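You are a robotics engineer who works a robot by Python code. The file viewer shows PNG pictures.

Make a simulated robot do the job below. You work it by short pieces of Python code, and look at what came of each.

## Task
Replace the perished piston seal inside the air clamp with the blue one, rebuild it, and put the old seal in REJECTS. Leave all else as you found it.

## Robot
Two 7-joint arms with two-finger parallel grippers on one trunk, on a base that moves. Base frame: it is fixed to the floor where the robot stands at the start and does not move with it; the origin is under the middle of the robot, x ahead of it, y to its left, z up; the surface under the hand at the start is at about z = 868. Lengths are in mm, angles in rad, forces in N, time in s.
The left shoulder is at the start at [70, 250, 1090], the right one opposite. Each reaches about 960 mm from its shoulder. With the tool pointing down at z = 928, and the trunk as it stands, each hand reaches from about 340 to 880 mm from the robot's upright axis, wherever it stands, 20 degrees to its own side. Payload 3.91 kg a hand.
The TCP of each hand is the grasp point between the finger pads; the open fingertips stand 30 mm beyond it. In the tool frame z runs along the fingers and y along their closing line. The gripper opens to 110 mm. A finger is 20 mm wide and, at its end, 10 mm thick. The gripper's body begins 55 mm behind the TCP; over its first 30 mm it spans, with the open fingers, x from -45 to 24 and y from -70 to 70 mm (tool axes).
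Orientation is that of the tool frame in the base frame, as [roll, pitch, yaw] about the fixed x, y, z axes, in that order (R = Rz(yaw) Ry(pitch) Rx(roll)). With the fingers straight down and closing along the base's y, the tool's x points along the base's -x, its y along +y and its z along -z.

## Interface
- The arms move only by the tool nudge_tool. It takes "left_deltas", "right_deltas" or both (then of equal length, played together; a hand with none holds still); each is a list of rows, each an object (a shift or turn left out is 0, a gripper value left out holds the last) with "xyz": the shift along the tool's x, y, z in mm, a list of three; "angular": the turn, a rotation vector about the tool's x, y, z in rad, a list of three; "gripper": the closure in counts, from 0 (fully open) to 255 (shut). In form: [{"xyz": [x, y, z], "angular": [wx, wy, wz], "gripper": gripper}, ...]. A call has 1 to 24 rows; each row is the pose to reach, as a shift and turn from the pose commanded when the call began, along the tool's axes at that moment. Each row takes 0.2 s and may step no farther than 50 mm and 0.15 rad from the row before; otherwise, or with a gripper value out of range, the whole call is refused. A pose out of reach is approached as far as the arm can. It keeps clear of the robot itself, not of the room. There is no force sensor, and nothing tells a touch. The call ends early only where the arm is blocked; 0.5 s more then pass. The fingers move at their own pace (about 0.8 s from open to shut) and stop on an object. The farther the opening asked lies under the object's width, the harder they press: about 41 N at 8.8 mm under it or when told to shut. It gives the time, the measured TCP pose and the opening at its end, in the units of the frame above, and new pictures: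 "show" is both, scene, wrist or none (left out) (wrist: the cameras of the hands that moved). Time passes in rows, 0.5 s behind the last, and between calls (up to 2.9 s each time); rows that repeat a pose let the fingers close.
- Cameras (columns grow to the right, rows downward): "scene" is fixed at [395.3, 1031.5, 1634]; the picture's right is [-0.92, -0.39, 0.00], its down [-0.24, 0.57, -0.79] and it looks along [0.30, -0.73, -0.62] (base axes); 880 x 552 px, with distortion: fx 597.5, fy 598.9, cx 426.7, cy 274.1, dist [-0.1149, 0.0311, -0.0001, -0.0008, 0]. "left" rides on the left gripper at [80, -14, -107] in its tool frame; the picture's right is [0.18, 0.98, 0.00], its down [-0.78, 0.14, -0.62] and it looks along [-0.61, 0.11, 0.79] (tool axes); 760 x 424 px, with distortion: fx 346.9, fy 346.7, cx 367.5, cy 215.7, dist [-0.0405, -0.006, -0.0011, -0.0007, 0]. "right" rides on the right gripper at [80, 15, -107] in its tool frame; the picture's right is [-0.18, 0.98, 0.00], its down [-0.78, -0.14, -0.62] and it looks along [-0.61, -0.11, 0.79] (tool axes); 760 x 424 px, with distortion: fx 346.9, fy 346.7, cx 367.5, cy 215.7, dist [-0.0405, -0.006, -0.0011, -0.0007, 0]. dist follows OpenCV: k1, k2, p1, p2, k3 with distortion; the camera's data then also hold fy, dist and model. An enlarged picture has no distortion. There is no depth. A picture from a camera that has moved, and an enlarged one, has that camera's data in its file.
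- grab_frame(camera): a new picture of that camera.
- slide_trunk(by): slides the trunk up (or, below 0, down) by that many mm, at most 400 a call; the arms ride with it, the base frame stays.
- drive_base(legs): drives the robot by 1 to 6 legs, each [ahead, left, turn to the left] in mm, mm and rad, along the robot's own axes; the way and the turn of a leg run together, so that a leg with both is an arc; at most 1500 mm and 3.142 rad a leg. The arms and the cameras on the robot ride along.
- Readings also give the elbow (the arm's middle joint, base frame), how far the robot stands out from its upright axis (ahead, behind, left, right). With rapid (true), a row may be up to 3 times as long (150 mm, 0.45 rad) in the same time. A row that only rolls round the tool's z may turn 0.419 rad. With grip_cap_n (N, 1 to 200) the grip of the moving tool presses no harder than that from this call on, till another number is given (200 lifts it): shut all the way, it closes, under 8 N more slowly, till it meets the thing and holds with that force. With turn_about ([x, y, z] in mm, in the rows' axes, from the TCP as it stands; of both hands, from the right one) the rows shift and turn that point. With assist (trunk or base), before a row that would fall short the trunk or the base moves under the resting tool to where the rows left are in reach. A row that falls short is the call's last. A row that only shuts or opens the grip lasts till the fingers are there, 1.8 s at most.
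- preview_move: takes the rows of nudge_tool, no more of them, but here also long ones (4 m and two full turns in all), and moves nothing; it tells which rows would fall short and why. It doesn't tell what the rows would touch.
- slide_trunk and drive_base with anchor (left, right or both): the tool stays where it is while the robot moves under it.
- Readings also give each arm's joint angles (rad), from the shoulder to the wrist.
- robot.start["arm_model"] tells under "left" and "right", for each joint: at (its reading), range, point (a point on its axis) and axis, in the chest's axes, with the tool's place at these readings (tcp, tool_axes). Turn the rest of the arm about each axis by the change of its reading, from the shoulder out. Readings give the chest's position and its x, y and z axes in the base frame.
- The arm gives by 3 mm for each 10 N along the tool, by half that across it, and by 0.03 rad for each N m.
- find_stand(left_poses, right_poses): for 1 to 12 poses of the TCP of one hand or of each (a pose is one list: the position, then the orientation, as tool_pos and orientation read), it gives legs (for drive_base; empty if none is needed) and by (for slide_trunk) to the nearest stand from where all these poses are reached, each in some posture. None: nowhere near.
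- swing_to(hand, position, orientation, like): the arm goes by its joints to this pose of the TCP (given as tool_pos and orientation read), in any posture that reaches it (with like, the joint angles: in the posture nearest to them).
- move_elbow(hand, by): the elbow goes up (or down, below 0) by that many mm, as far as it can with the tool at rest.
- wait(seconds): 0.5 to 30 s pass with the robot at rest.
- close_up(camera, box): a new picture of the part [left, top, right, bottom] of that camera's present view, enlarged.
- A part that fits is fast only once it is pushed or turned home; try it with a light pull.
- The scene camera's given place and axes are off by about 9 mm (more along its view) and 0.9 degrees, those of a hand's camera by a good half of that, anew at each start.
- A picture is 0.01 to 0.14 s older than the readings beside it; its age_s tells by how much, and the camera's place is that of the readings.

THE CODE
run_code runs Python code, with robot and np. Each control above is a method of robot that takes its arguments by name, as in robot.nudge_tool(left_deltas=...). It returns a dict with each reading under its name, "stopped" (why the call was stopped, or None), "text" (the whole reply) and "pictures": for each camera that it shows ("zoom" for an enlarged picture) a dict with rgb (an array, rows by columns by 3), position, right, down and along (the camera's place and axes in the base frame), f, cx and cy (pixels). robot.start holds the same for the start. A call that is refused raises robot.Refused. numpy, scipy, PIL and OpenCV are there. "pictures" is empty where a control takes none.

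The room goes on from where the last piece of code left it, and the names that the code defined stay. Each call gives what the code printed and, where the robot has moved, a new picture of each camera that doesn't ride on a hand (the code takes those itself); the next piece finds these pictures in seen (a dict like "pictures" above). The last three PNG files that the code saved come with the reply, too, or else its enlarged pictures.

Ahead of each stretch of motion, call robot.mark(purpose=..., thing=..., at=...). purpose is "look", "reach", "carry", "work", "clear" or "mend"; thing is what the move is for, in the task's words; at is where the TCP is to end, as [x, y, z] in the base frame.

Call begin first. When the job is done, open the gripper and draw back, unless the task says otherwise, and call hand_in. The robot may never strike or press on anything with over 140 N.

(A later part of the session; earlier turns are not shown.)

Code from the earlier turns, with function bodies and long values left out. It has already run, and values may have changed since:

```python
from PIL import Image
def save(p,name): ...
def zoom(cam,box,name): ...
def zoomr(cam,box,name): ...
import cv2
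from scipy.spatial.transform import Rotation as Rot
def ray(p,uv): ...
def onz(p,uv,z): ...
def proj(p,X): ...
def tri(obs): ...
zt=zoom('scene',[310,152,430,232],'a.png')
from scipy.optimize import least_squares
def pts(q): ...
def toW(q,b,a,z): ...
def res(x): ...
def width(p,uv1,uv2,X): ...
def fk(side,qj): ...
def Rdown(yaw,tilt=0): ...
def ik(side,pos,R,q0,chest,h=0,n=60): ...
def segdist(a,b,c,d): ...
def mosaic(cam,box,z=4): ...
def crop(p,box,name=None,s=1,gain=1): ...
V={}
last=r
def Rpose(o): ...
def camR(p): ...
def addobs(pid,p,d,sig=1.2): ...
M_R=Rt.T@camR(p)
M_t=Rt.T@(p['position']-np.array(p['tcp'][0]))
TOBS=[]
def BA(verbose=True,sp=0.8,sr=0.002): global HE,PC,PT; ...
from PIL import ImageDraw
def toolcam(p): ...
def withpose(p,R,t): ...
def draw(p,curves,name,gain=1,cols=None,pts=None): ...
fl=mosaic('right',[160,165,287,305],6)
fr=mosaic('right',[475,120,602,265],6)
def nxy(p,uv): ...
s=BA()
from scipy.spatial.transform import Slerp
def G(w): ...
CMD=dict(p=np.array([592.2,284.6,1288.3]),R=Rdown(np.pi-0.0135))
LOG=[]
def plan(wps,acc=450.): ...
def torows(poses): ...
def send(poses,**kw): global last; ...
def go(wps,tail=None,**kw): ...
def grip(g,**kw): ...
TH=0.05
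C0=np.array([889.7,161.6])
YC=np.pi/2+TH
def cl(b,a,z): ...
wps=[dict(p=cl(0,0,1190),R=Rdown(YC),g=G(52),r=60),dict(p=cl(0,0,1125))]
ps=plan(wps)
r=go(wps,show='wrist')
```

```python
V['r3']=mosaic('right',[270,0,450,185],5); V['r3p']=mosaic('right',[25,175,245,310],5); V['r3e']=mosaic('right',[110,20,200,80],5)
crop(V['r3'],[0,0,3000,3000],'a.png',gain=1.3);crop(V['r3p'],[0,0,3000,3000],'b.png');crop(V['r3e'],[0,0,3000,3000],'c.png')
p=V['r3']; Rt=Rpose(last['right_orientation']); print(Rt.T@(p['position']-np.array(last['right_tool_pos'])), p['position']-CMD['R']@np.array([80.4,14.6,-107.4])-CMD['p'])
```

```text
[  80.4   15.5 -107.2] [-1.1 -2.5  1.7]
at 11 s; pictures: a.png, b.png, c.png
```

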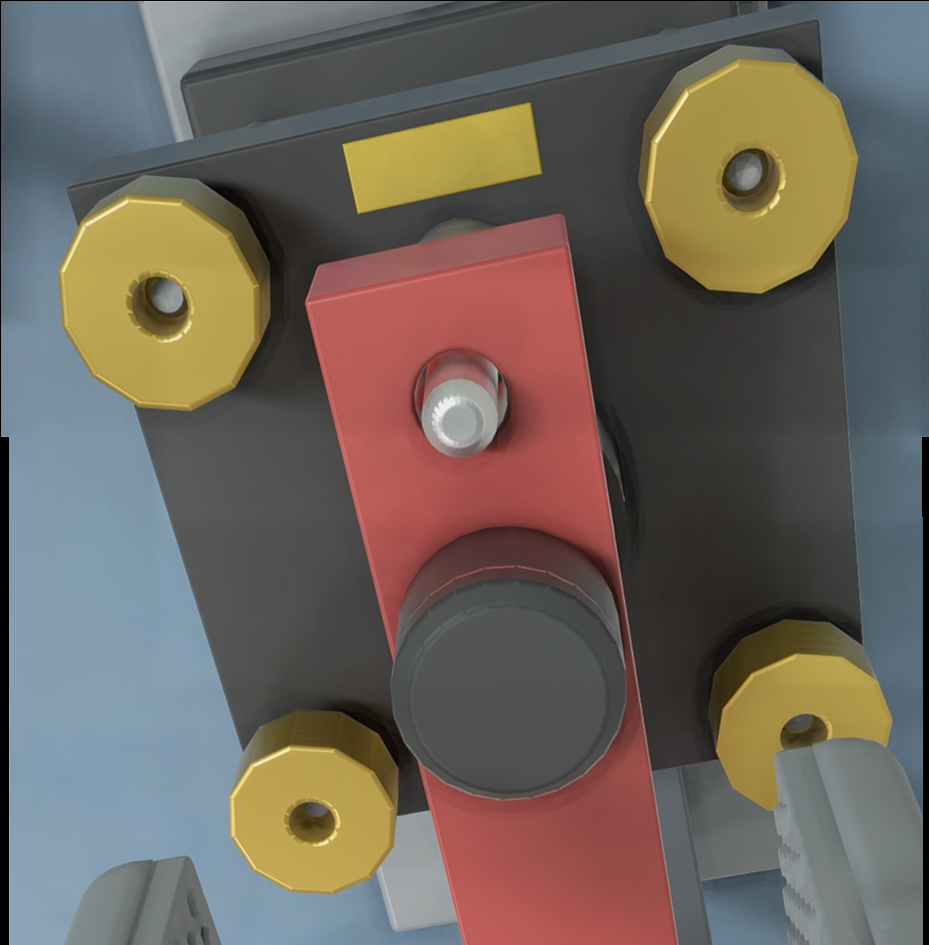

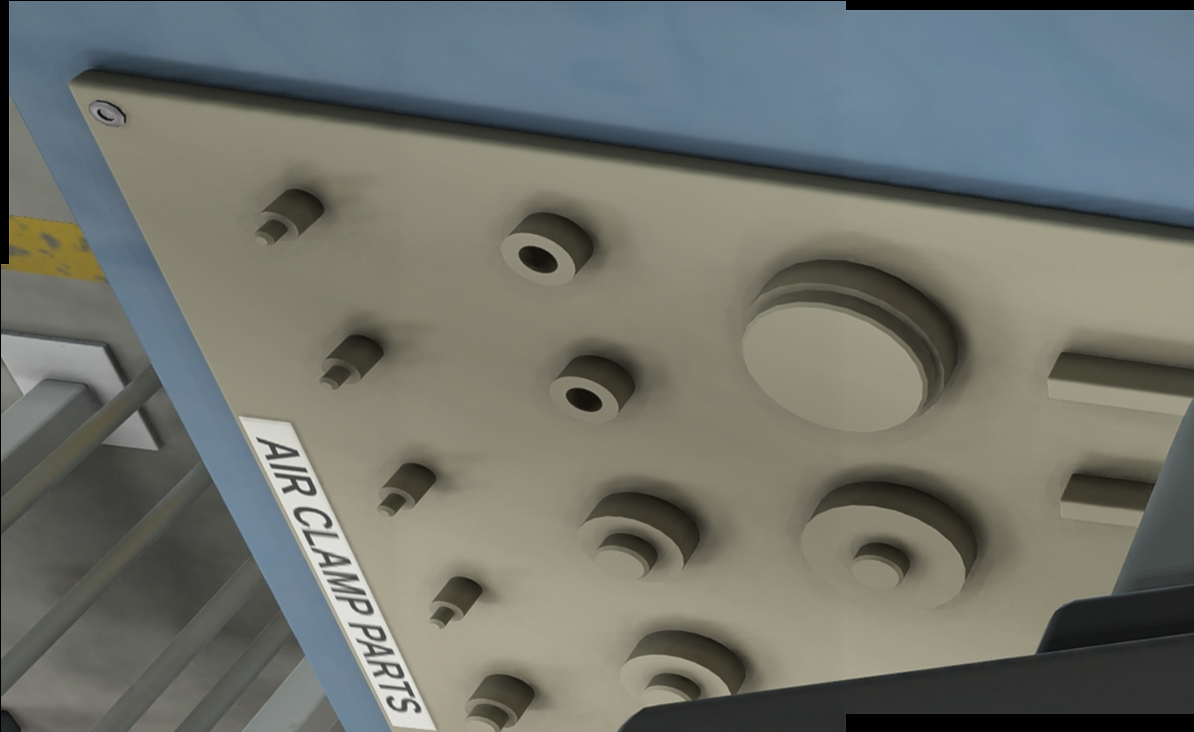

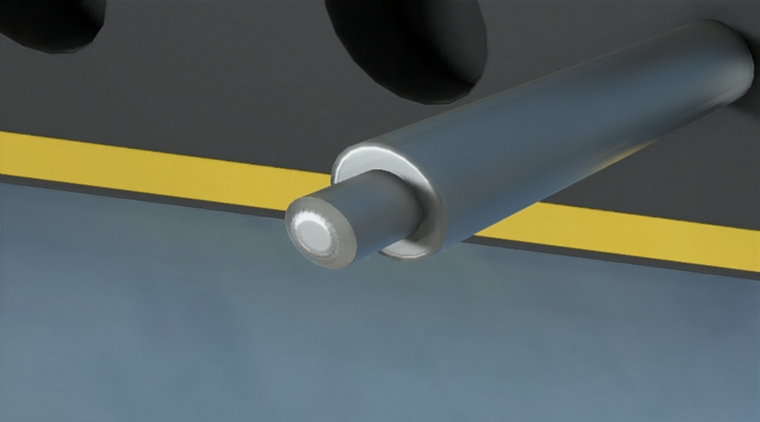

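```python
addobs('r3',V['r3'],dict(nutA=(161,304),nutB=(313,821),nutC=(751,179),nutD=(804,733),guide=(458,424),Y1=(358,213),Y2=(343,144),Y3=(531,102),Y4=(542,174),hA=(67,187),armA=(306,302),armC=(568,243),armA0=(318,266),knob=(509,694)),2)
addobs('r3',V['r3p'],dict(screwB=(107,113),n4=(264,239),n3=(329,382),n2=(387,510),n1=(438,623),fit2=(538,259),fit1=(584,399),oring=(832,366),orangepeg=(620,564),greenpeg=(876,573),LB1=(239,416),LB2=(290,422)),1.5)
addobs('r3',V['r3e'],dict(post1=(315,235)),3)
addobs('S',zt,dict(knob=(381,233)),1.5)
s=BA(); print(s.fun[-8:])
for k in('nutA','nutB','nutC','guide','knob','hA','armA','armC','armA0','armB','Y1','Y2','Y3','Y4','LA1','LB1','screwB','screwC','screwD','n1','n2','n3','n4','pinsock','knobpeg'): print(k,PT[k])
```

```text
rms 0.46918331868446417 worst [('r2', 'armA', 2.5), ('S', 'oring', 1.9), ('r3', 'oring', 1.6), ('r2', 'guide', 1.4), ('S', 'LA2', 1.4)]
HE [1.03, 2.7, -0.46] [3.1, -5.1, 14.3] sd [0.43, 0.38, 0.53] [2.1, 1.7, 1.9]
r0 [0.  0.1 0. ] [ 1.3 -0.7 -1.2]
r1 [-0.  -0.4  0.2] [-1.5  0.6  0. ]
r2 [ 0.4 -0.2 -0.3] [-0.2  0.   0.4]
S [-5.9  6.7  3. ] [-6.7  1.3 -2. ]
r3 [-0.3  0.5  0. ] [ 0.4 -0.5 -0.4]
[-0.3 -0.6  0.9  0.8  0.  -0.5  0.1  0.3]
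nutA [ 853.7  195.  1008.8]
nutB [ 857.1  123.  1008.8]
nutC [ 925.4  198.5 1009.2]
guide [ 889.7  187.5 1048. ]
knob [ 891.2  161.4 1058.5]
hA [841.4 206.4 989.3]
armA [ 875.4  199.8 1040.4]
armC [ 903.1  201.3 1040.6]
armA0 [ 875.6  200.  1025.6]
armB [ 883.1   29.5 1041. ]
Y1 [877.5 198.3 989.6]
Y2 [877.1 206.  989.5]
Y3 [901.1 207.2 989.3]
Y4 [901.3 199.  989.1]
LA1 [ 348.8 -185.2  866.8]
LB1 [398.  -43.7 867.3]
screwB [438.7  58.1 867.4]
screwC [739.7 -47.2 867.5]
screwD [ 618.3 -396.1  866.4]
n1 [ 416.8 -122.9  881.6]
n2 [433.9 -73.9 881.6]
n3 [451.1 -24.7 881.6]
n4 [468.3  24.3 881.9]
pinsock [ 363.9 -274.8  888.5]
knobpeg [ 399.3 -173.   881.4]
at 11 s; pictures: none, as the robot has not moved
```

```python
from scipy.ndimage import map_coordinates, gaussian_filter
def W(pid,p): return withpose(p,*PC[pid])
def circ(c,r,a0=0,a1=2*np.pi,n=60,Rm=None):
    t=np.linspace(a0,a1,n); X=np.stack([r*np.cos(t),r*np.sin(t),0*t],1)
    if Rm is not None: X=X@Rm.T
    return X+np.array(c,float)
def smooth(p):
    if '_s' not in p or p['_s'].shape!=p['rgb'].shape: p['_s']=cv2.GaussianBlur(np.asarray(p['rgb']).astype(np.float32),(0,0),0.8)
    return p['_s']
def edges(p,X,k=6,thr=1.5,sign=0):
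    uv=proj(p,X); tg=np.gradient(uv,axis=0); nr=np.stack([tg[:,1],-tg[:,0]],1); nr/=np.linalg.norm(nr,axis=1)[:,None]; tg/=np.linalg.norm(tg,axis=1)[:,None]
    s=np.arange(-k-1,k+1.01,0.25); im=smooth(p); H,Wd=im.shape[:2]
    prof=0
    for o in(-1.5,0,1.5):
        Q=uv[:,None]+nr[:,None]*s[None,:,None]+o*tg[:,None]
        prof=prof+np.stack([map_coordinates(im[...,c],[Q[...,1],Q[...,0]],order=1,mode='nearest') for c in range(3)],-1)/3
    d=(prof[:,8:]-prof[:,:-8])/2; g=np.linalg.norm(d,axis=2)/1.73; ss=s[4:-4]
    if sign: g=g*(np.sign(d.sum(2))==sign)
    j=(g*np.exp(-0.5*(ss/(k*1.0))**2)).argmax(1); ok=(g[np.arange(len(j)),j]>thr)&(j>0)&(j<len(ss)-1)&(uv[:,0]>k)&(uv[:,0]<Wd-k)&(uv[:,1]>k)&(uv[:,1]<H-k)
    return uv+nr*ss[j][:,None],nr,ok
def fitmodel(views,model,x0,ks=(8,4,2.5),prior=None,thr=1.5):
    x=np.array(x0,float)
    for k in ks:
        E=[[edges(p,X,k,thr) for X in model(x,p)] for p in views]
        def res(y):
            r=[]
            for p,Ev in zip(views,E):
                for X,(e,nr,ok) in zip(model(y,p),Ev): r.append((((proj(p,X)-e)*nr).sum(1))[ok])
            if prior is not None: r.append((y-np.array(x0,float))/np.array(prior))
            return np.concatenate(r)
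        s=least_squares(res,x,loss='cauchy',f_scale=max(0.7,k/4)); x=s.x
    return x,float(np.median(np.abs(s.fun))),len(s.fun)
def near(p,c,r,half=1.3,n=30,far=False):
    d=np.array(p['position'])-np.array(c); a=np.arctan2(d[1],d[0])+(np.pi if far else 0); return circ(c,r,a-half,a+half,n)
def around(p,X,rad,name=None,s=1,gain=1):
    u=proj(p,X); d=(np.array(X)-p['position'])@p['along']; k=rad*p['f']/d
    q=crop(p,[u[0]-k,u[1]-k,u[0]+k,u[1]+k],name,s=s,gain=gain); q.pop('_s',None); return q
def sheet(items,name,size=330,cols=3,gain=1):
    ims=[]
    for p,X,rad,curves in items:
        q=around(p,X,rad)
        if q['rgb'].size==0: continue
        q=around(p,X,rad,s=size/max(q['rgb'].shape[:2])); draw(q,curves,'_t.jpg',gain=gain); ims.append(Image.open('_t.jpg').copy())
    S=Image.new('RGB',(size*cols,size*int(np.ceil(len(ims)/cols))))
    for i,im in enumerate(ims): S.paste(im,(size*(i%cols),size*(i//cols)))
    S.save(name)
VW=[W('r0',V['r0']),W('r1',V['r1']),W('S',V['s2'])]
def pegmodel(x,p): return [near(p,(x[0],x[1],x[2]),x[3],1.5),near(p,(x[0],x[1],x[4]),x[5],1.5),near(p,(x[0],x[1],x[6]),x[5],1.3)]
NEST={}; items=[]
for nm,rp,rb in(('knobpeg',5,8.5),('bushpeg',7.5,11.3),('n4',2,5.3),('greenpeg',7.3,23)):
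    c=PT[nm]; x,e,n=fitmodel(VW,pegmodel,[c[0],c[1],c[2],rp,877,rb,867],ks=(4,3,2)); NEST[nm]=x; print(nm,np.round(x,2).tolist(),e,n)
    items+=[(p,c-[0,0,6],rb+9,pegmodel(x,p)) for p in VW]
sheet(items,'a.png')
```

```text
knobpeg [399.48, -172.8, 881.58, 5.34, 876.59, 7.95, 866.66] 0.24184270296378133 269
bushpeg [382.52, -220.79, 881.53, 7.51, 877.77, 11.88, 867.95] 0.3382947704619464 233
n4 [468.41, 24.56, 881.77, 2.32, 876.83, 4.88, 866.94] 0.2166353676336258 269
greenpeg [564.1, -120.11, 881.7, 7.62, 876.74, 23.86, 866.74] 0.2351441242497081 269
at 11 s; pictures: a.png
```

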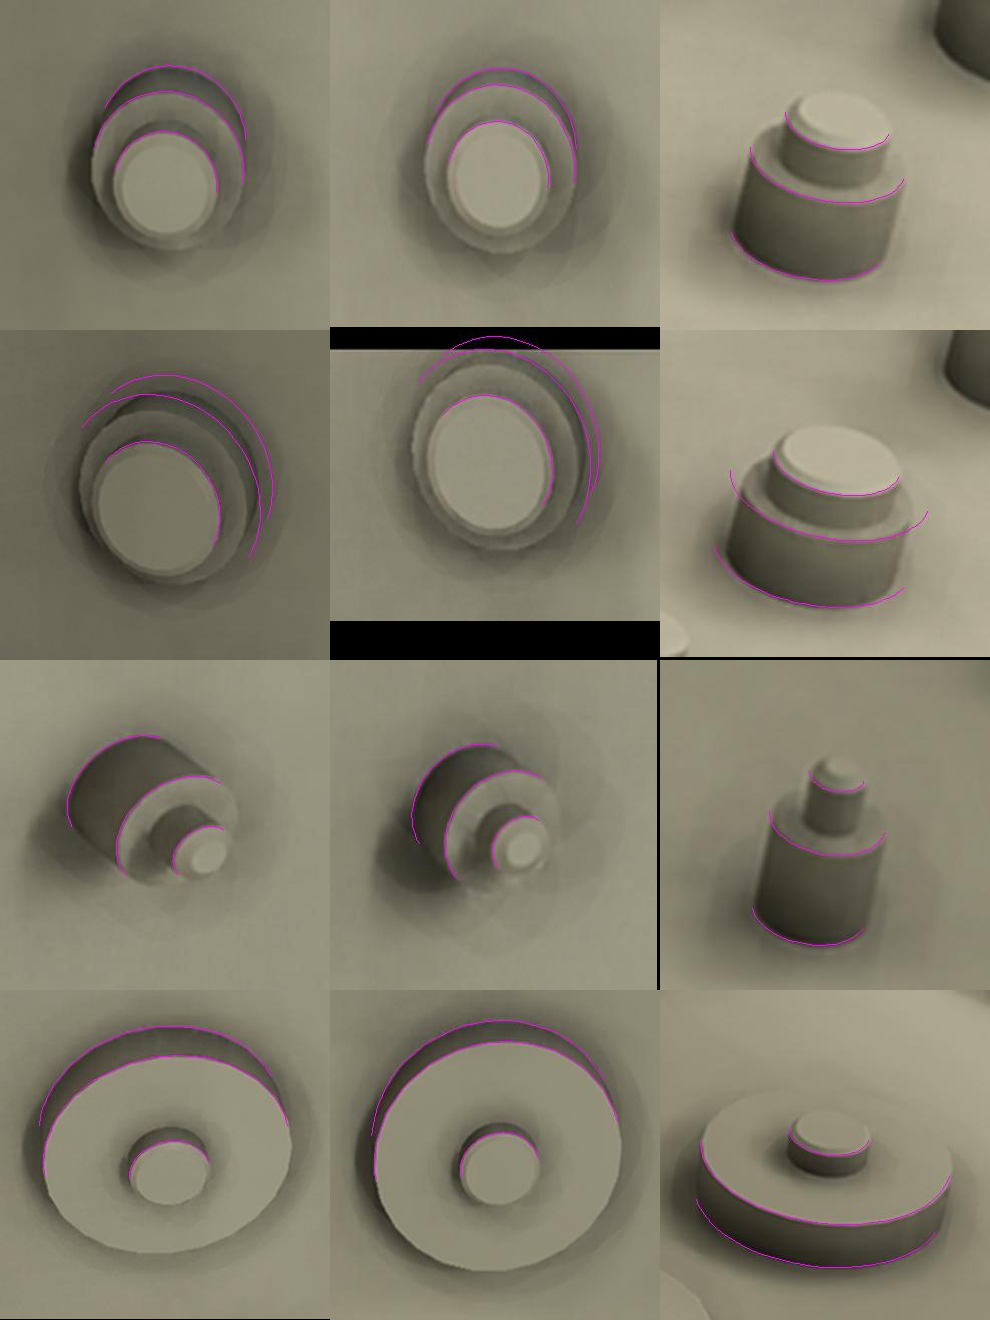

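```python
def tcp_of(Rc,tc):
    Rm=M_R@Rot.from_rotvec(HE[3:]).as_matrix(); Rt=Rc@Rm.T; return Rt,tc-Rt@(M_t+HE[:3])
Rt,tt=tcp_of(*PC['r3']); print(tt-CMD['p'],Rot.from_matrix(Rt@CMD['R'].T).as_rotvec()*1e3)
CMD['p']=tt.copy()
C0=np.array([891.25,160.9]); TH=0.0485; YC=np.pi/2+TH
robot.mark(purpose='reach',thing='black knob of the air clamp',at=cl(0,0,1073.3).tolist())
r=go([dict(p=cl(0,0,1073.3),R=Rdown(YC),g=G(38),v=90)],tail=255)
K1=mosaic('right',[300,110,440,250],5); crop(K1,[0,0,3000,3000],'a.png',gain=1.3)
def sview(name='b.png',box=[305,135,430,235]): return zoom('scene',box,name)
sk=sview()
```

```text
[-0.2 -2.6  1.7] [ 1.4 -3.2 -3. ]
[5 rows] t=12.4 cmd=[ 891.2  160.9 1073.3] err=[-1.2  1.  -2.1] rot=[2.8 4.7 0.7] w=27.7 q=[1.56, 0.69, -1.63, 1.38, -1.57, 1.51, -0.95] chestz=1289.5
at 12 s; pictures: scene, a.png, b.png
```

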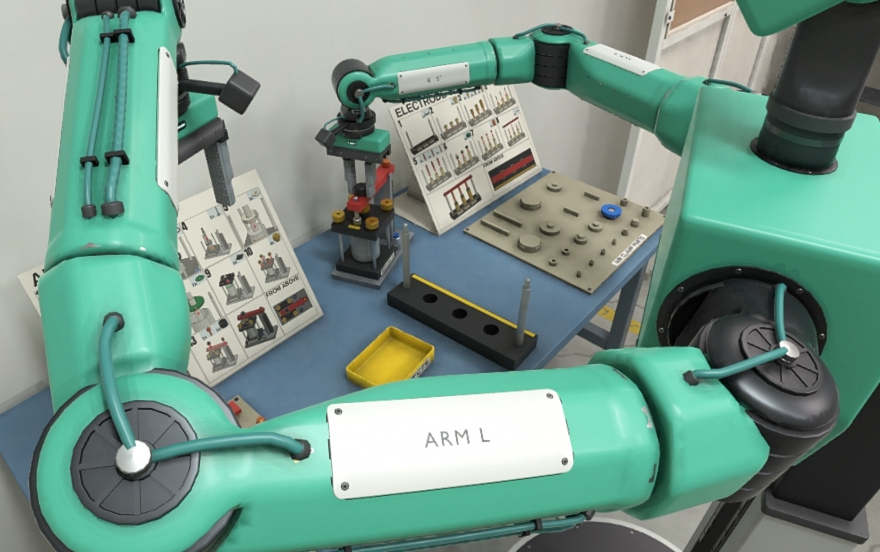

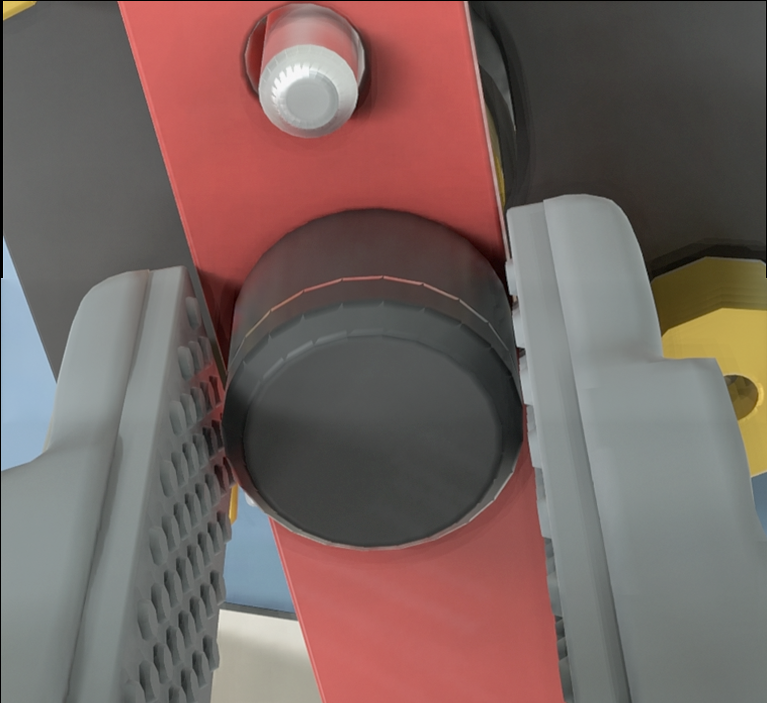

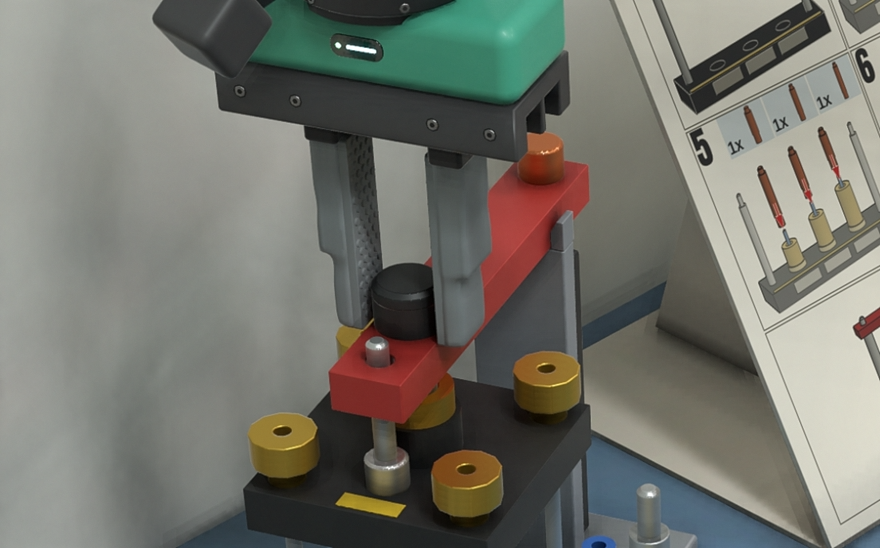

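```python
def nomcam(p):
    Rt=camR(p)@M_R.T; tt=np.array(p['position'])-Rt@M_t
    return withpose(p,Rt@M_R@Rot.from_rotvec(HE[3:]).as_matrix(),tt+Rt@(M_t+HE[:3]))
k=nomcam(K1); Rt,tt=tcp_of(camR(k),k['position']); print('tcp from cam',tt)
print(proj(k,PT['guide']),proj(k,PT['knob']),proj(k,PT['nutD']) if 'nutD' in PT else '')
p3=W('r3',V['r3']); pS=W('S',zt)
print('knob w',width(p3,(391,685),(626,690),PT['knob']-[0,0,2]), width(k,(223,425),(525,415),PT['knob']-[0,0,2]))
kt=toolcam(K1)
for uv in((185,266),(508,208)): print(onz(kt,uv,30))
sS=W('S',sk)
fing=[[tt+Rt@np.array(v) for v in((10,y,0),(10,y,30),(-10,y,30),(-10,y,0))] for y in(-13.85,13.85)]
armtop=[PT['armA'],PT['armC'],PT['armC']+(PT['armB']-PT['armA']),PT['armB'],PT['armA']]
z2=W('S',zoom('scene',[340,175,385,210],'c.png')); draw(z2,fing+[armtop],'b.png',gain=1.4); draw(k,fing+[armtop,circ(PT['knob']-[0,0,1.5],13)],'a.png',gain=1.3)
```

```text
tcp from cam [ 890.2  162.5 1072. ]
[314.4 106.5] [379.  441.1] 
knob w 25.799151462344046 26.015674121265423
[  9.7 -14.7  30. ]
[ 9.8 14.6 30. ]
at 12 s; pictures: c.png, b.png, a.png
```

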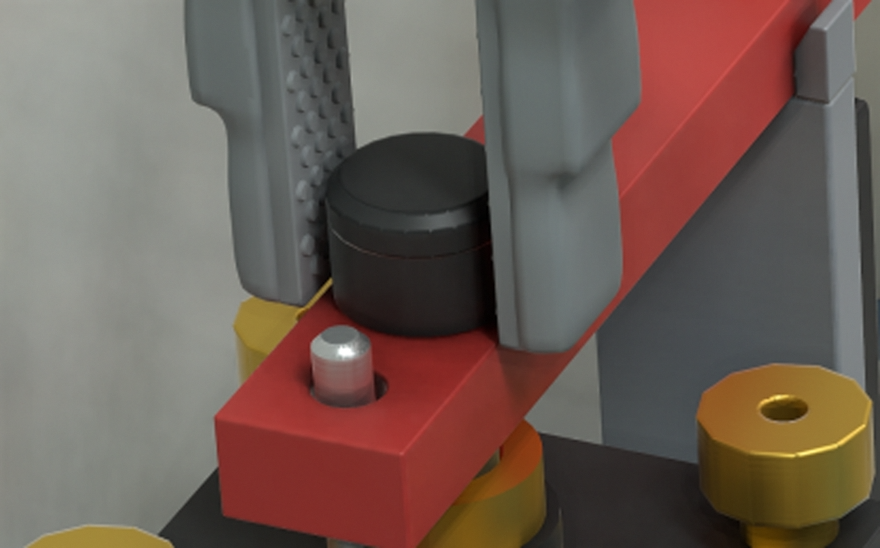

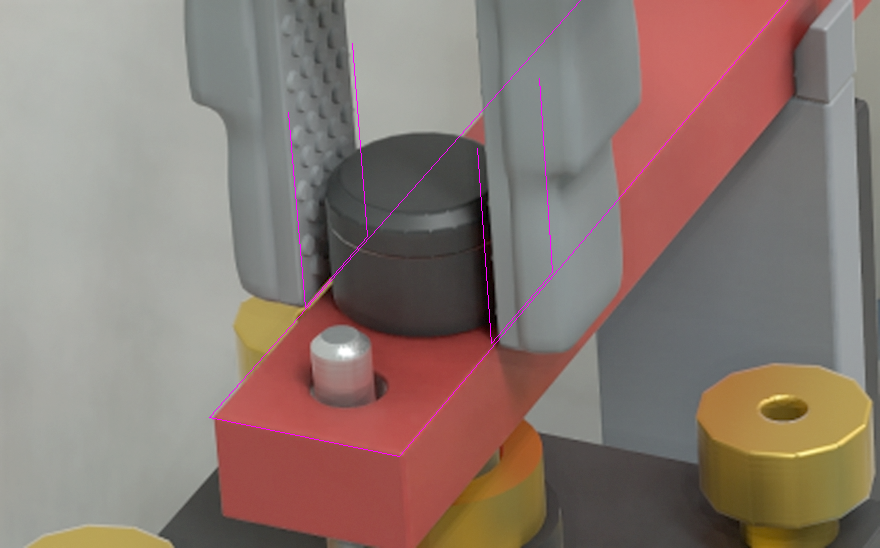

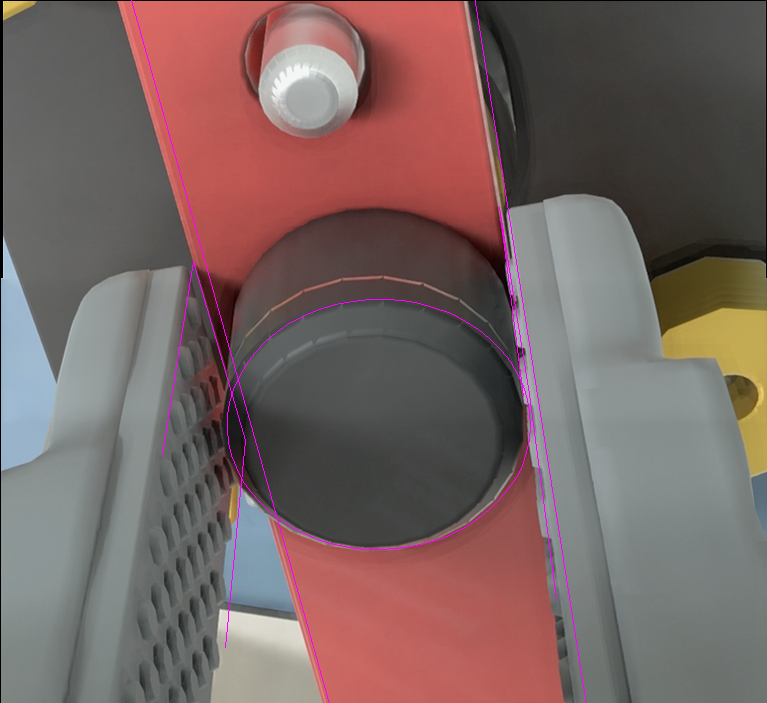

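```python
TOBS[:]=[((10,-55.8,30),nxy(fl,(540,80)),5/2081),((-10,-55.8,30),nxy(fl,(631,276)),5/2081),((10,55.8,30),nxy(fr,(83,105)),5/2081),((-10,55.8,30),nxy(fr,(77,340)),5/2081),
 ((10,-14.65,30),nxy(K1,(185,266)),4/1735),((10,14.65,30),nxy(K1,(507,208)),4/1735),((10,-26.6,30),nxy(V['r3'],(189,856)),4/1735),((10,26.6,30),nxy(V['r3'],(775,752)),4/1735)]
addobs('k1',K1,dict(guide=(309,99),knob=(372,436),nutD=(740,397)),2)
s=BA(); print(s.fun[-16:]); print(tcp_of(*PC['k1'])[1],PT['knob'],PT['armA'],PT['nutA'])
robot.mark(purpose='mend',thing='black knob of the air clamp',at=cl(0,0,1077).tolist())
p0=CMD['p'].copy(); p1=p0+[0.5,-0.8,3.8]
r=send([(p0,CMD['R'],G(33)),(p1,CMD['R'],G(33)),(p1,CMD['R'],G(33)),(p1,CMD['R'],255)])
K2=mosaic('right',[300,110,440,250],5); crop(K2,[0,0,3000,3000],'a.png',gain=1.3)
```

```text
rms 0.47920603944360585 worst [('r2', 'armA', 2.5), ('S', 'oring', 1.9), ('r3', 'oring', 1.6), ('r3', 'nutD', 1.5), ('S', 'armA', 1.4)]
HE [1.69, 2.83, -1.33] [2.8, -4.9, 14.1] sd [0.38, 0.32, 0.48] [2.0, 1.7, 1.8]
r0 [ 0.2  0.1 -0.1] [ 1.3 -0.8 -1. ]
r1 [ 0.  -0.4  0.2] [-1.6  0.5  0.2]
r2 [ 0.4  0.2 -0.1] [-0.  -0.1  0.8]
S [-7.2  8.   4.3] [-6.7  0.5 -1.9]
r3 [-0.6  0.7  0.2] [ 0.7 -1.1  0. ]
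k1 [ 0.  -0.7 -0.3] [-0.2  0.8 -0.8]
[-0.7 -0.2  0.5  0.9  0.3 -0.1  0.3  0.3  0.2 -0.5 -0.1  0.1  0.3 -0.7 -0.5  0. ]
[ 890.3  161.8 1071.7] [ 891.   162.2 1059.5] [ 875.3  200.6 1041.2] [ 853.6  195.8 1009.6]
[4 rows] t=13.9 cmd=[ 891.8  160.1 1077.1] err=[-0.9  2.  -1.3] rot=[2.7 5.7 0.7] w=25.0 q=[1.57, 0.69, -1.62, 1.37, -1.56, 1.52, -0.96] chestz=1289.5
at 14 s; pictures: scene, a.png
```

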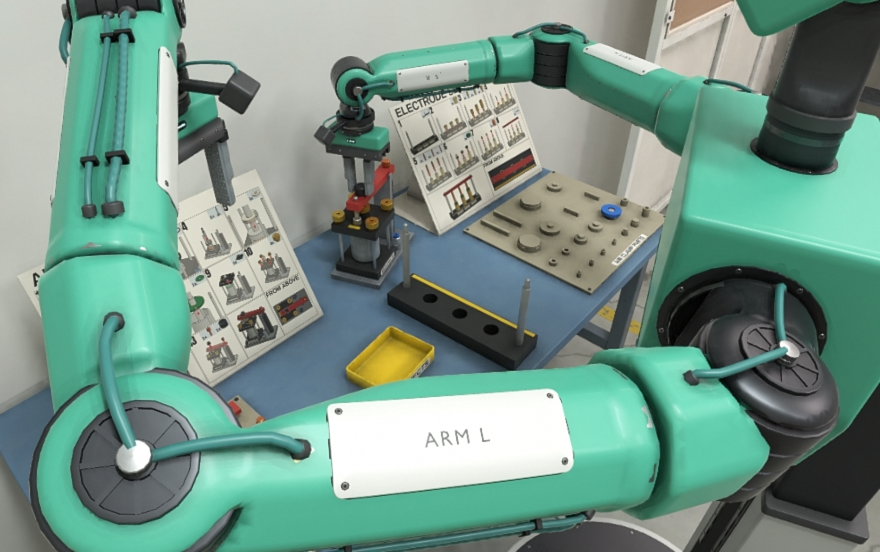

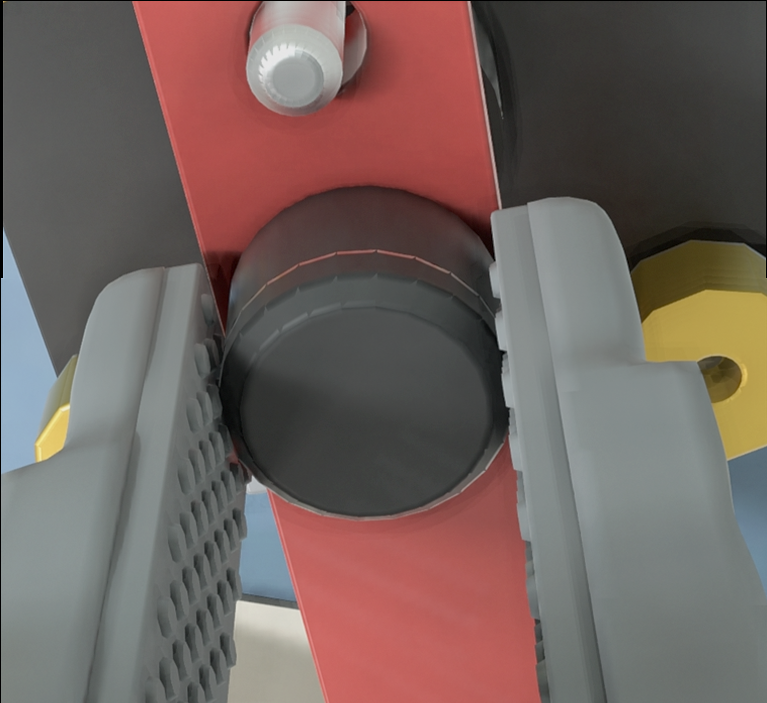

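```python
z3=W('S',zoom('scene',[340,175,385,210],'b.png')); sk2=sview('c.png')
d=np.abs(sk2['rgb'].astype(int)-sk['rgb'].astype(int)).sum(2).clip(0,255).astype(np.uint8); Image.fromarray(d).save('a.png')
```

```text
at 14 s; pictures: b.png, c.png, a.png
```

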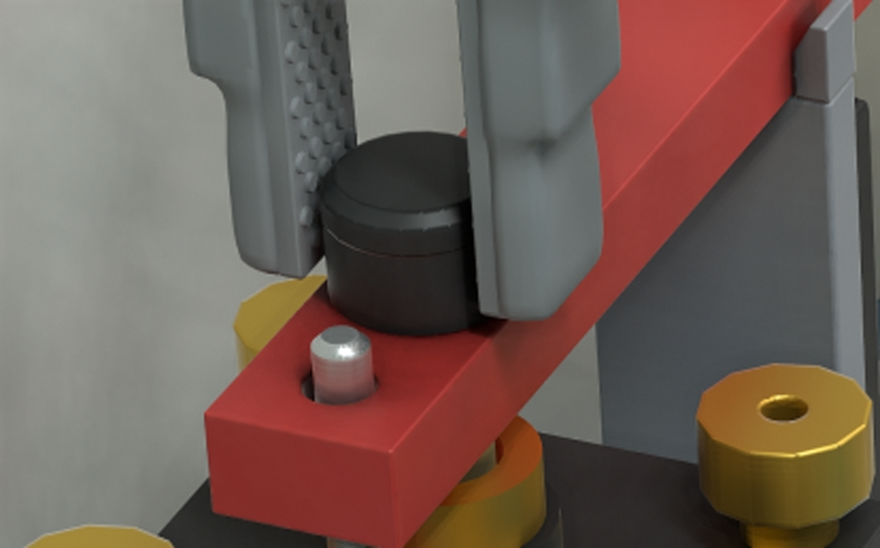

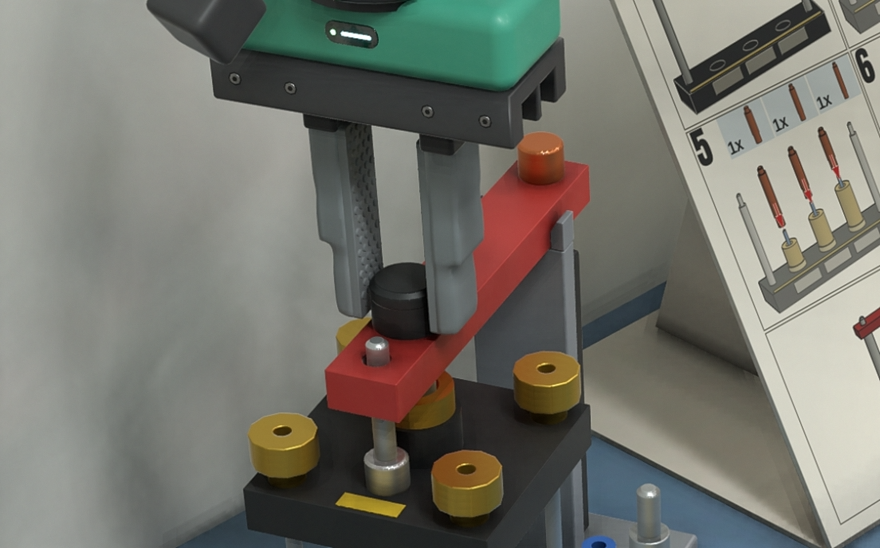

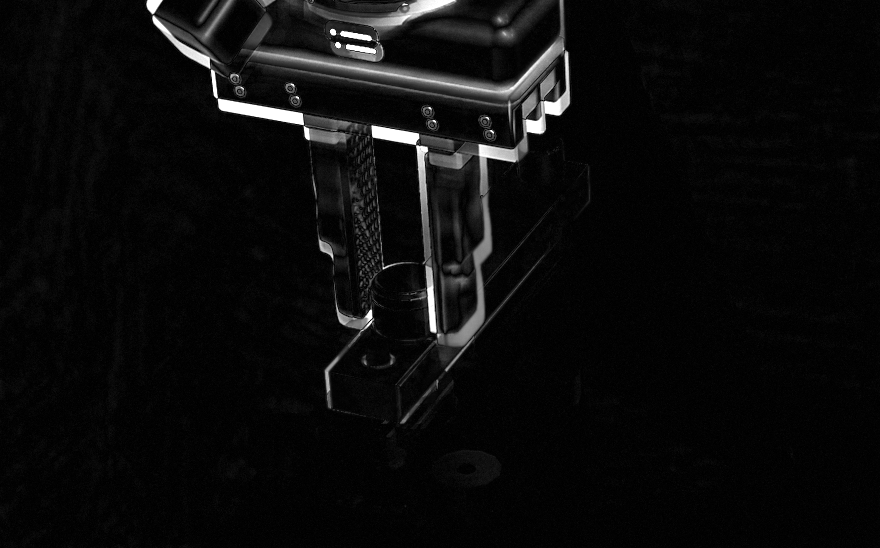

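```python
REC={}
REC['knob']=dict(p=CMD['p'].copy(),R=CMD['R'].copy(),pic=K2,w=25.0)
robot.mark(purpose='work',thing='black knob of the air clamp',at=(CMD['p']+[0,0,6]).tolist())
r=go([dict(p=CMD['p']+[-0.3,0,6],v=15)])
K3=mosaic('right',[300,110,440,250],5); crop(K3,[0,0,3000,3000],'a.png',gain=1.3); sk3=sview()
```

```text
[3 rows] t=15.4 cmd=[ 891.5  160.1 1083.1] err=[-0.9  1.2 -1.3] rot=[2.7 5.7 0.7] w=25.0 q=[1.58, 0.69, -1.62, 1.37, -1.56, 1.53, -0.96] chestz=1289.5
at 15 s; pictures: scene, a.png, b.png
```

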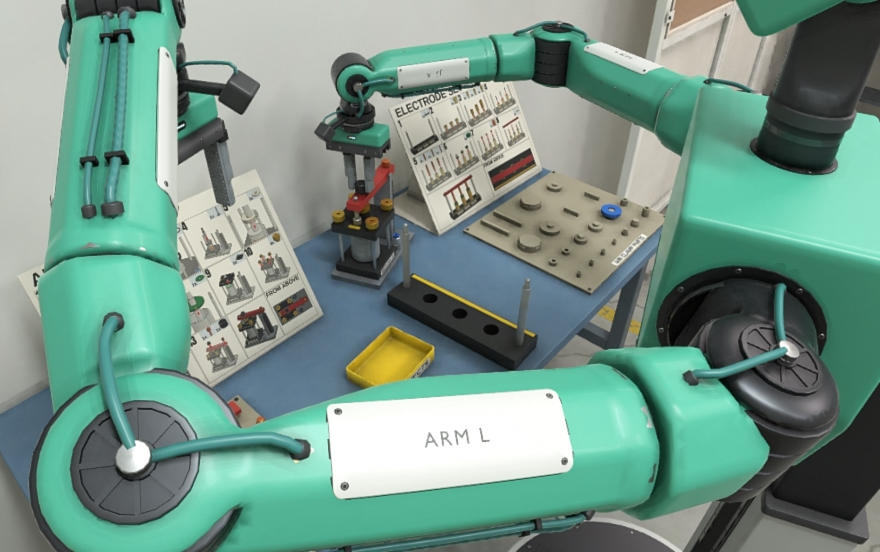

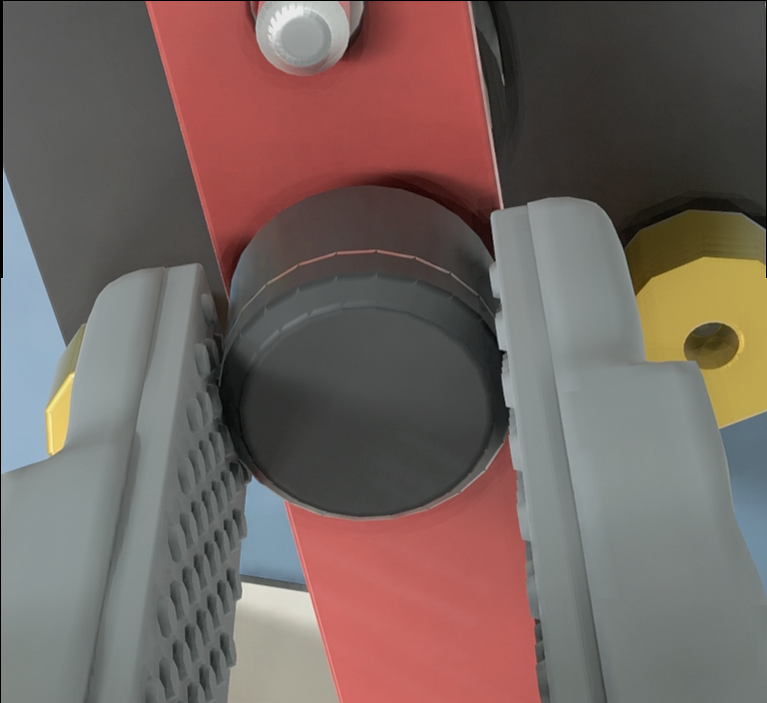

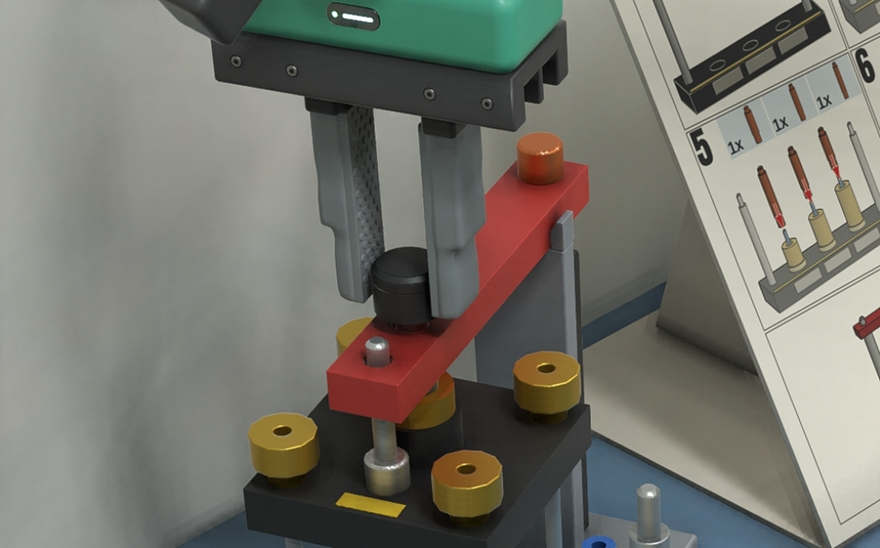

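```python
def knobmodel(x,p): return [circ((x[0],x[1],x[2]),x[3],n=50),near(p,(x[0],x[1],x[4]),13,1.0),near(p,(x[0],x[1],x[5]),13,0.9,far=True),near(p,(x[0],x[1],x[6]),13,1.0)]
kt=toolcam(K3); c=onz(kt,(366,409),16.5); print(c)
x,e,n=fitmodel([kt],knobmodel,[c[0],c[1],16.5,11,34.5,18,22],prior=[3,0.05,3,2,3,3,3]); print(np.round(x,2).tolist(),e,n); draw(kt,knobmodel(x,kt),'a.png',gain=1.4)
REC['knob']['inhand']=x.copy()
YP=np.arctan2(*(PT['n4']-PT['n1'])[1::-1]); print('YP',YP,PT['knobpeg'],PT['LA1'])
def over(xy,z,R,off=(0,0)): return np.array([xy[0],xy[1],z])-R@np.array([off[0],off[1],0.])
RP=Rdown(YP); tgt=over(PT['knobpeg'],932,RP,x[:2]); p0=CMD['p']
wps=[dict(p=p0+[0,0,18],v=50),dict(p=[p0[0],p0[1],1140],r=35),dict(p=[tgt[0],tgt[1],1030],R=RP,r=80),dict(p=tgt)]
ps=plan(wps); print(len(ps)); print(robot.preview_move(right_deltas=torows(ps[:24]))['text'])
```

```text
[ 0.3  0.1 16.5]
[-0.15, -0.03, 16.14, 11.0, 33.97, 18.81, 22.05] 0.27715573640977087 146
YP 1.23471935876849 [ 399.  -172.9  881.7] [ 348.4 -185.2  867. ]
20
every row is in reach
at 15 s; pictures: scene, a.png
```

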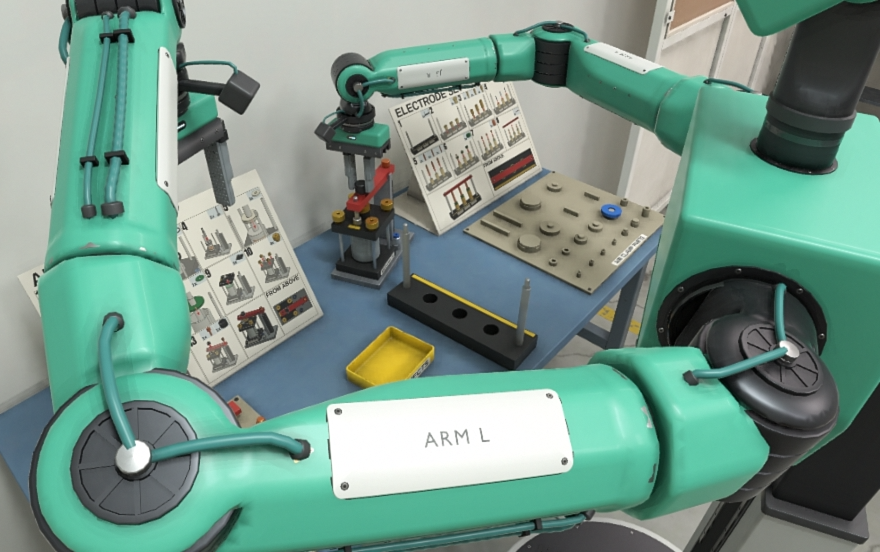

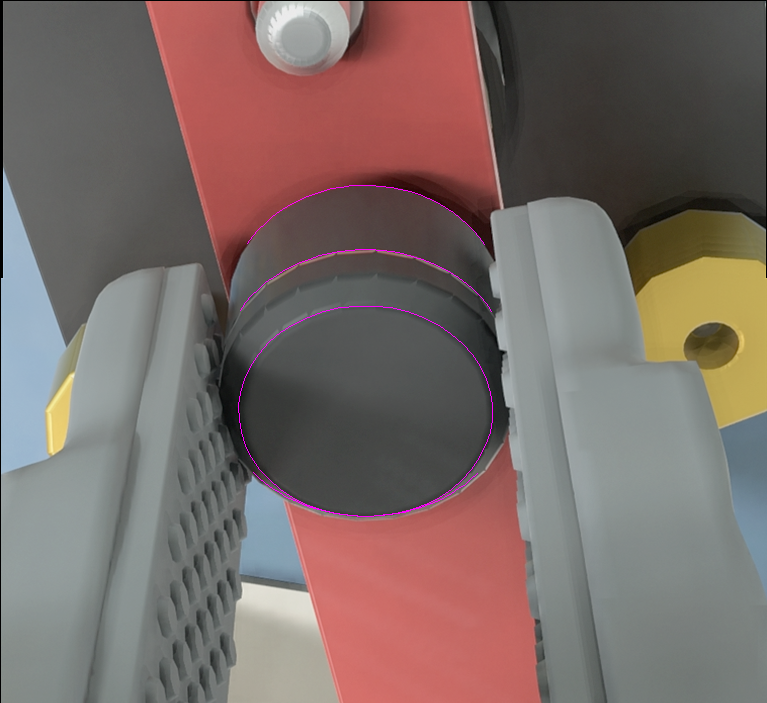

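```python
tgt=over(PT['knobpeg'],945,RP,x[:2])
wps=[dict(p=p0+[0,0,14],v=50),dict(p=[p0[0],p0[1],1150],r=30),dict(p=[tgt[0],tgt[1],1040],R=RP,r=80),dict(p=tgt)]
robot.mark(purpose='carry',thing='black knob of the air clamp',at=over(PT['knobpeg'],911.5,RP).tolist())
r=go(wps,show='wrist'); save(r['pictures']['right'],'a.png')
V['r4']=mosaic('right',[250,0,640,200],4); crop(V['r4'],[0,0,3000,3000],'b.png',gain=1.2); sk=sview('c.png')
```

```text
[20 rows] t=20.5 cmd=[ 399.1 -172.8  945. ] err=[-3.2  1.8 -0.3] rot=[ 0.5  1.5 -3.7] w=25.0 q=[1.54, 2.15, -2.01, 2.12, -1.81, 1.17, -1.23] chestz=1286.2
at 21 s; pictures: scene, a.png, b.png, c.png
```

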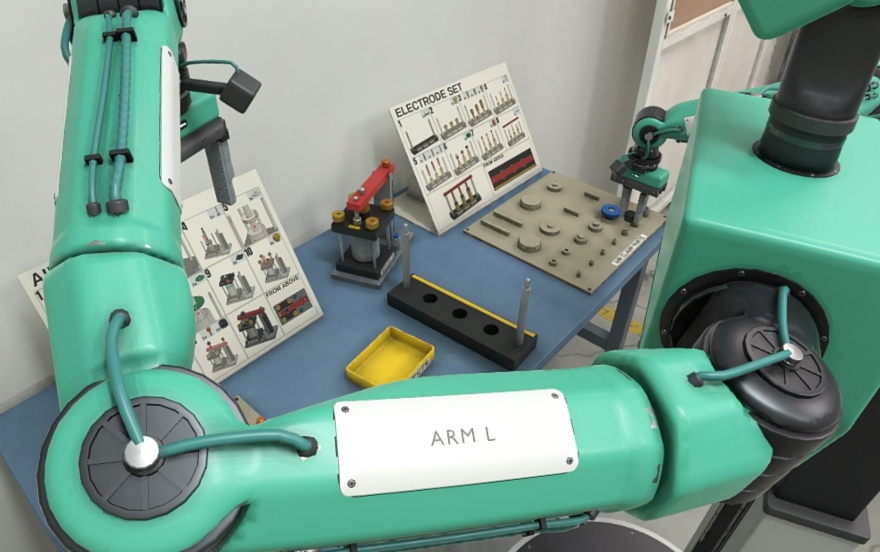

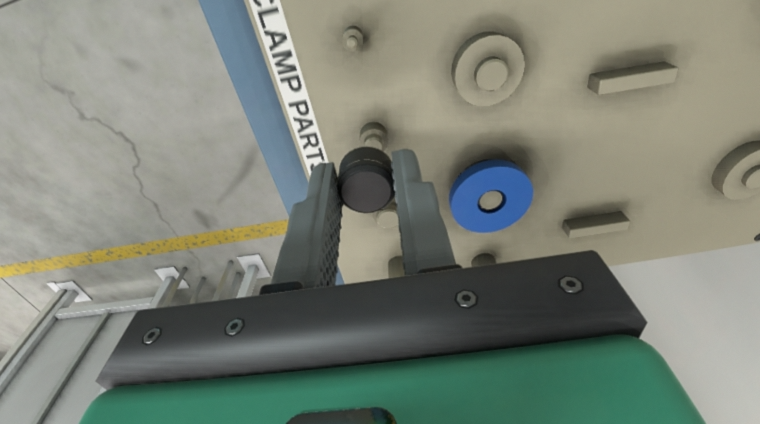

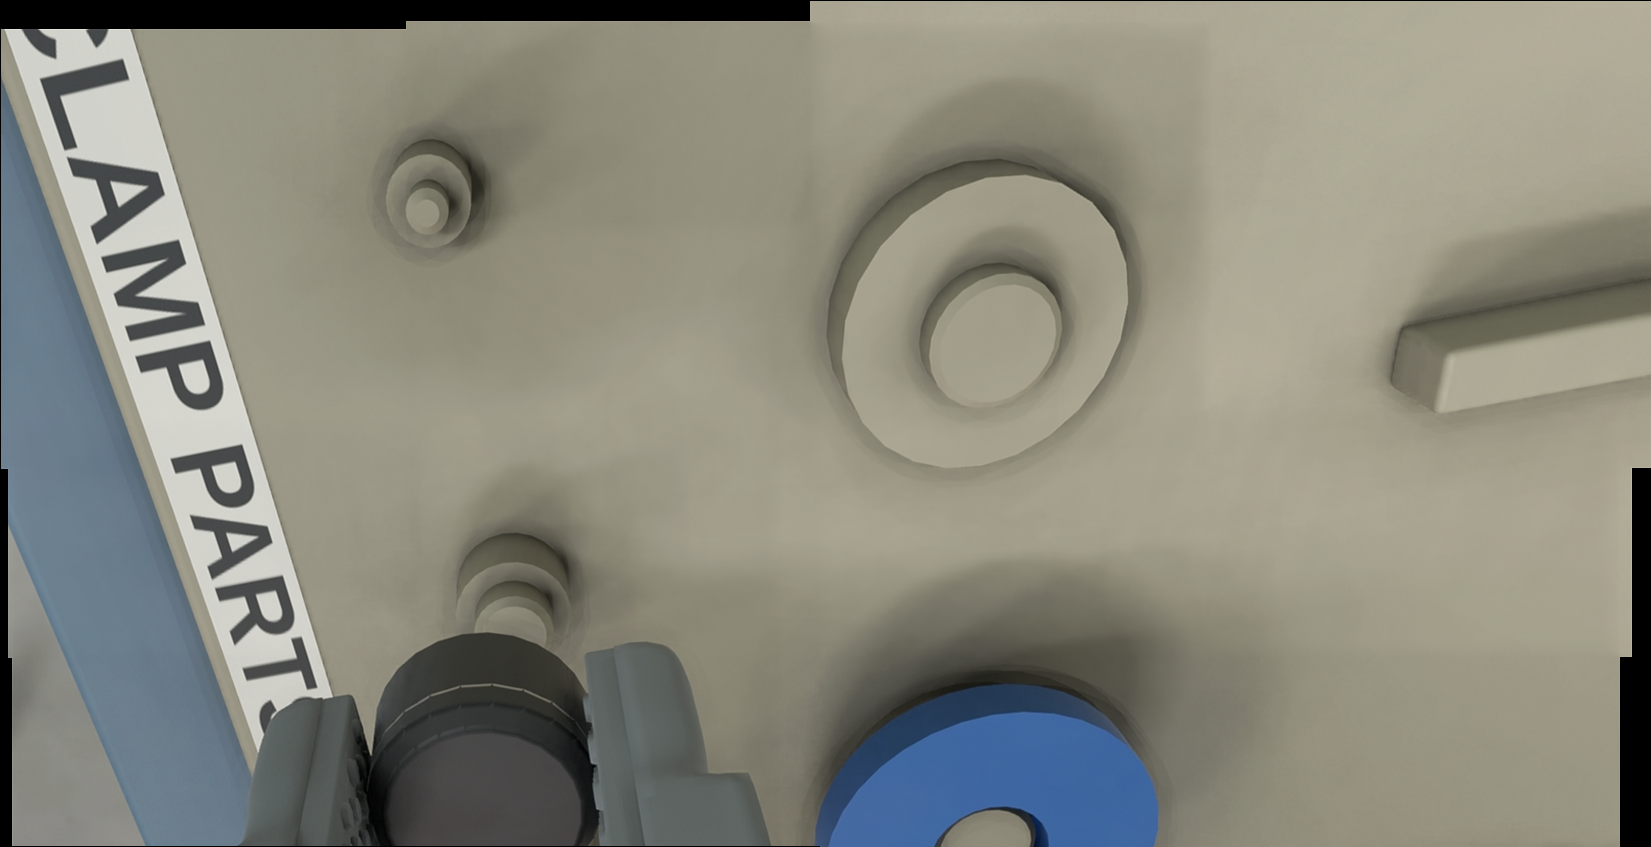

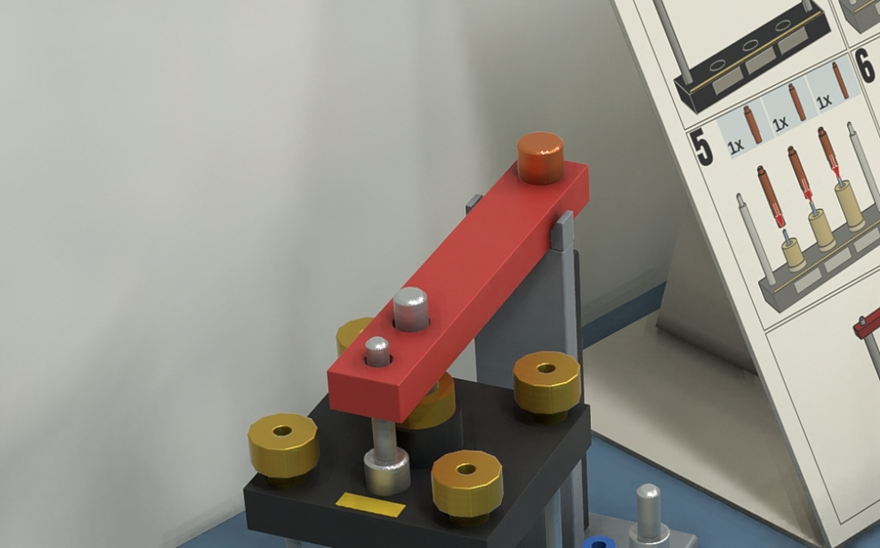

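```python
addobs('r4',V['r4'],dict(n1=(423,213),whitepeg=(993,346),knobpeg=(510,634)),2)
V['r4b']=mosaic('right',[440,150,560,240],4); addobs('r4',V['r4b'],{},2)
pb=W('r3',V['r3p'])
q4=nomcam(V['r4b']); print(proj(q4,PT['bluepeg'])); crop(V['r4b'],[0,0,2000,2000],'b.png')
s=BA()
Rt,tt=tcp_of(*PC['r4']); print(tt-CMD['p'],Rot.from_matrix(Rt@CMD['R'].T).as_rotvec()*1e3)
print({k:np.round(PT[k],1).tolist() for k in('n1','n2','n3','n4','knobpeg','bushpeg','whitepeg','bluepeg','greenpeg','barrelpeg','pinsock','guidesock','fit1','LA1','LB1','nutA','knob')})
```

```text
[327.4 228.1]
rms 0.47674433756237355 worst [('r2', 'armA', 2.5), ('S', 'oring', 1.9), ('r3', 'oring', 1.6), ('r3', 'nutD', 1.4), ('S', 'LA2', 1.4)]
HE [1.8, 2.88, -1.25] [2.0, -5.0, 13.1] sd [0.38, 0.31, 0.45] [1.8, 1.6, 1.6]
r0 [ 0.4 -0.2  0.1] [ 0.9 -1.1 -1.1]
r1 [ 0.1 -0.5  0.3] [-1.8  0.3  0.1]
r2 [ 0.3  0.2 -0.1] [-0.2  0.4  0.9]
S [-7.8  8.   3.5] [-5.7  0.2 -2.7]
r3 [-0.5  0.6  0.2] [ 0.6 -1.7  0.1]
k1 [ 0.1 -0.7 -0.2] [-0.2  0.8 -0.8]
r4 [-0.3  0.6 -0.3] [0.2 0.3 0.4]
[-2.   2.6 -0.5] [ 0.9 -2.6 -4.9]
{'n1': [416.8, -123.3, 882.3], 'n2': [433.9, -74.2, 882.3], 'n3': [451.1, -25.0, 882.3], 'n4': [468.2, 24.1, 882.6], 'knobpeg': [399.4, -173.4, 882.3], 'bushpeg': [382.7, -221.1, 883.4], 'whitepeg': [467.4, -169.6, 882.8], 'bluepeg': [443.1, -239.4, 883.9], 'greenpeg': [563.9, -120.4, 883.3], 'barrelpeg': [633.0, -207.6, 884.2], 'pinsock': [364.1, -275.3, 889.5], 'guidesock': [420.4, -305.6, 882.6], 'fit1': [510.6, -45.6, 876.8], 'LA1': [348.8, -185.7, 867.6], 'LB1': [397.9, -44.1, 868.0], 'nutA': [853.6, 195.7, 1009.7], 'knob': [891.0, 162.2, 1059.6]}
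at 21 s; pictures: b.png
```

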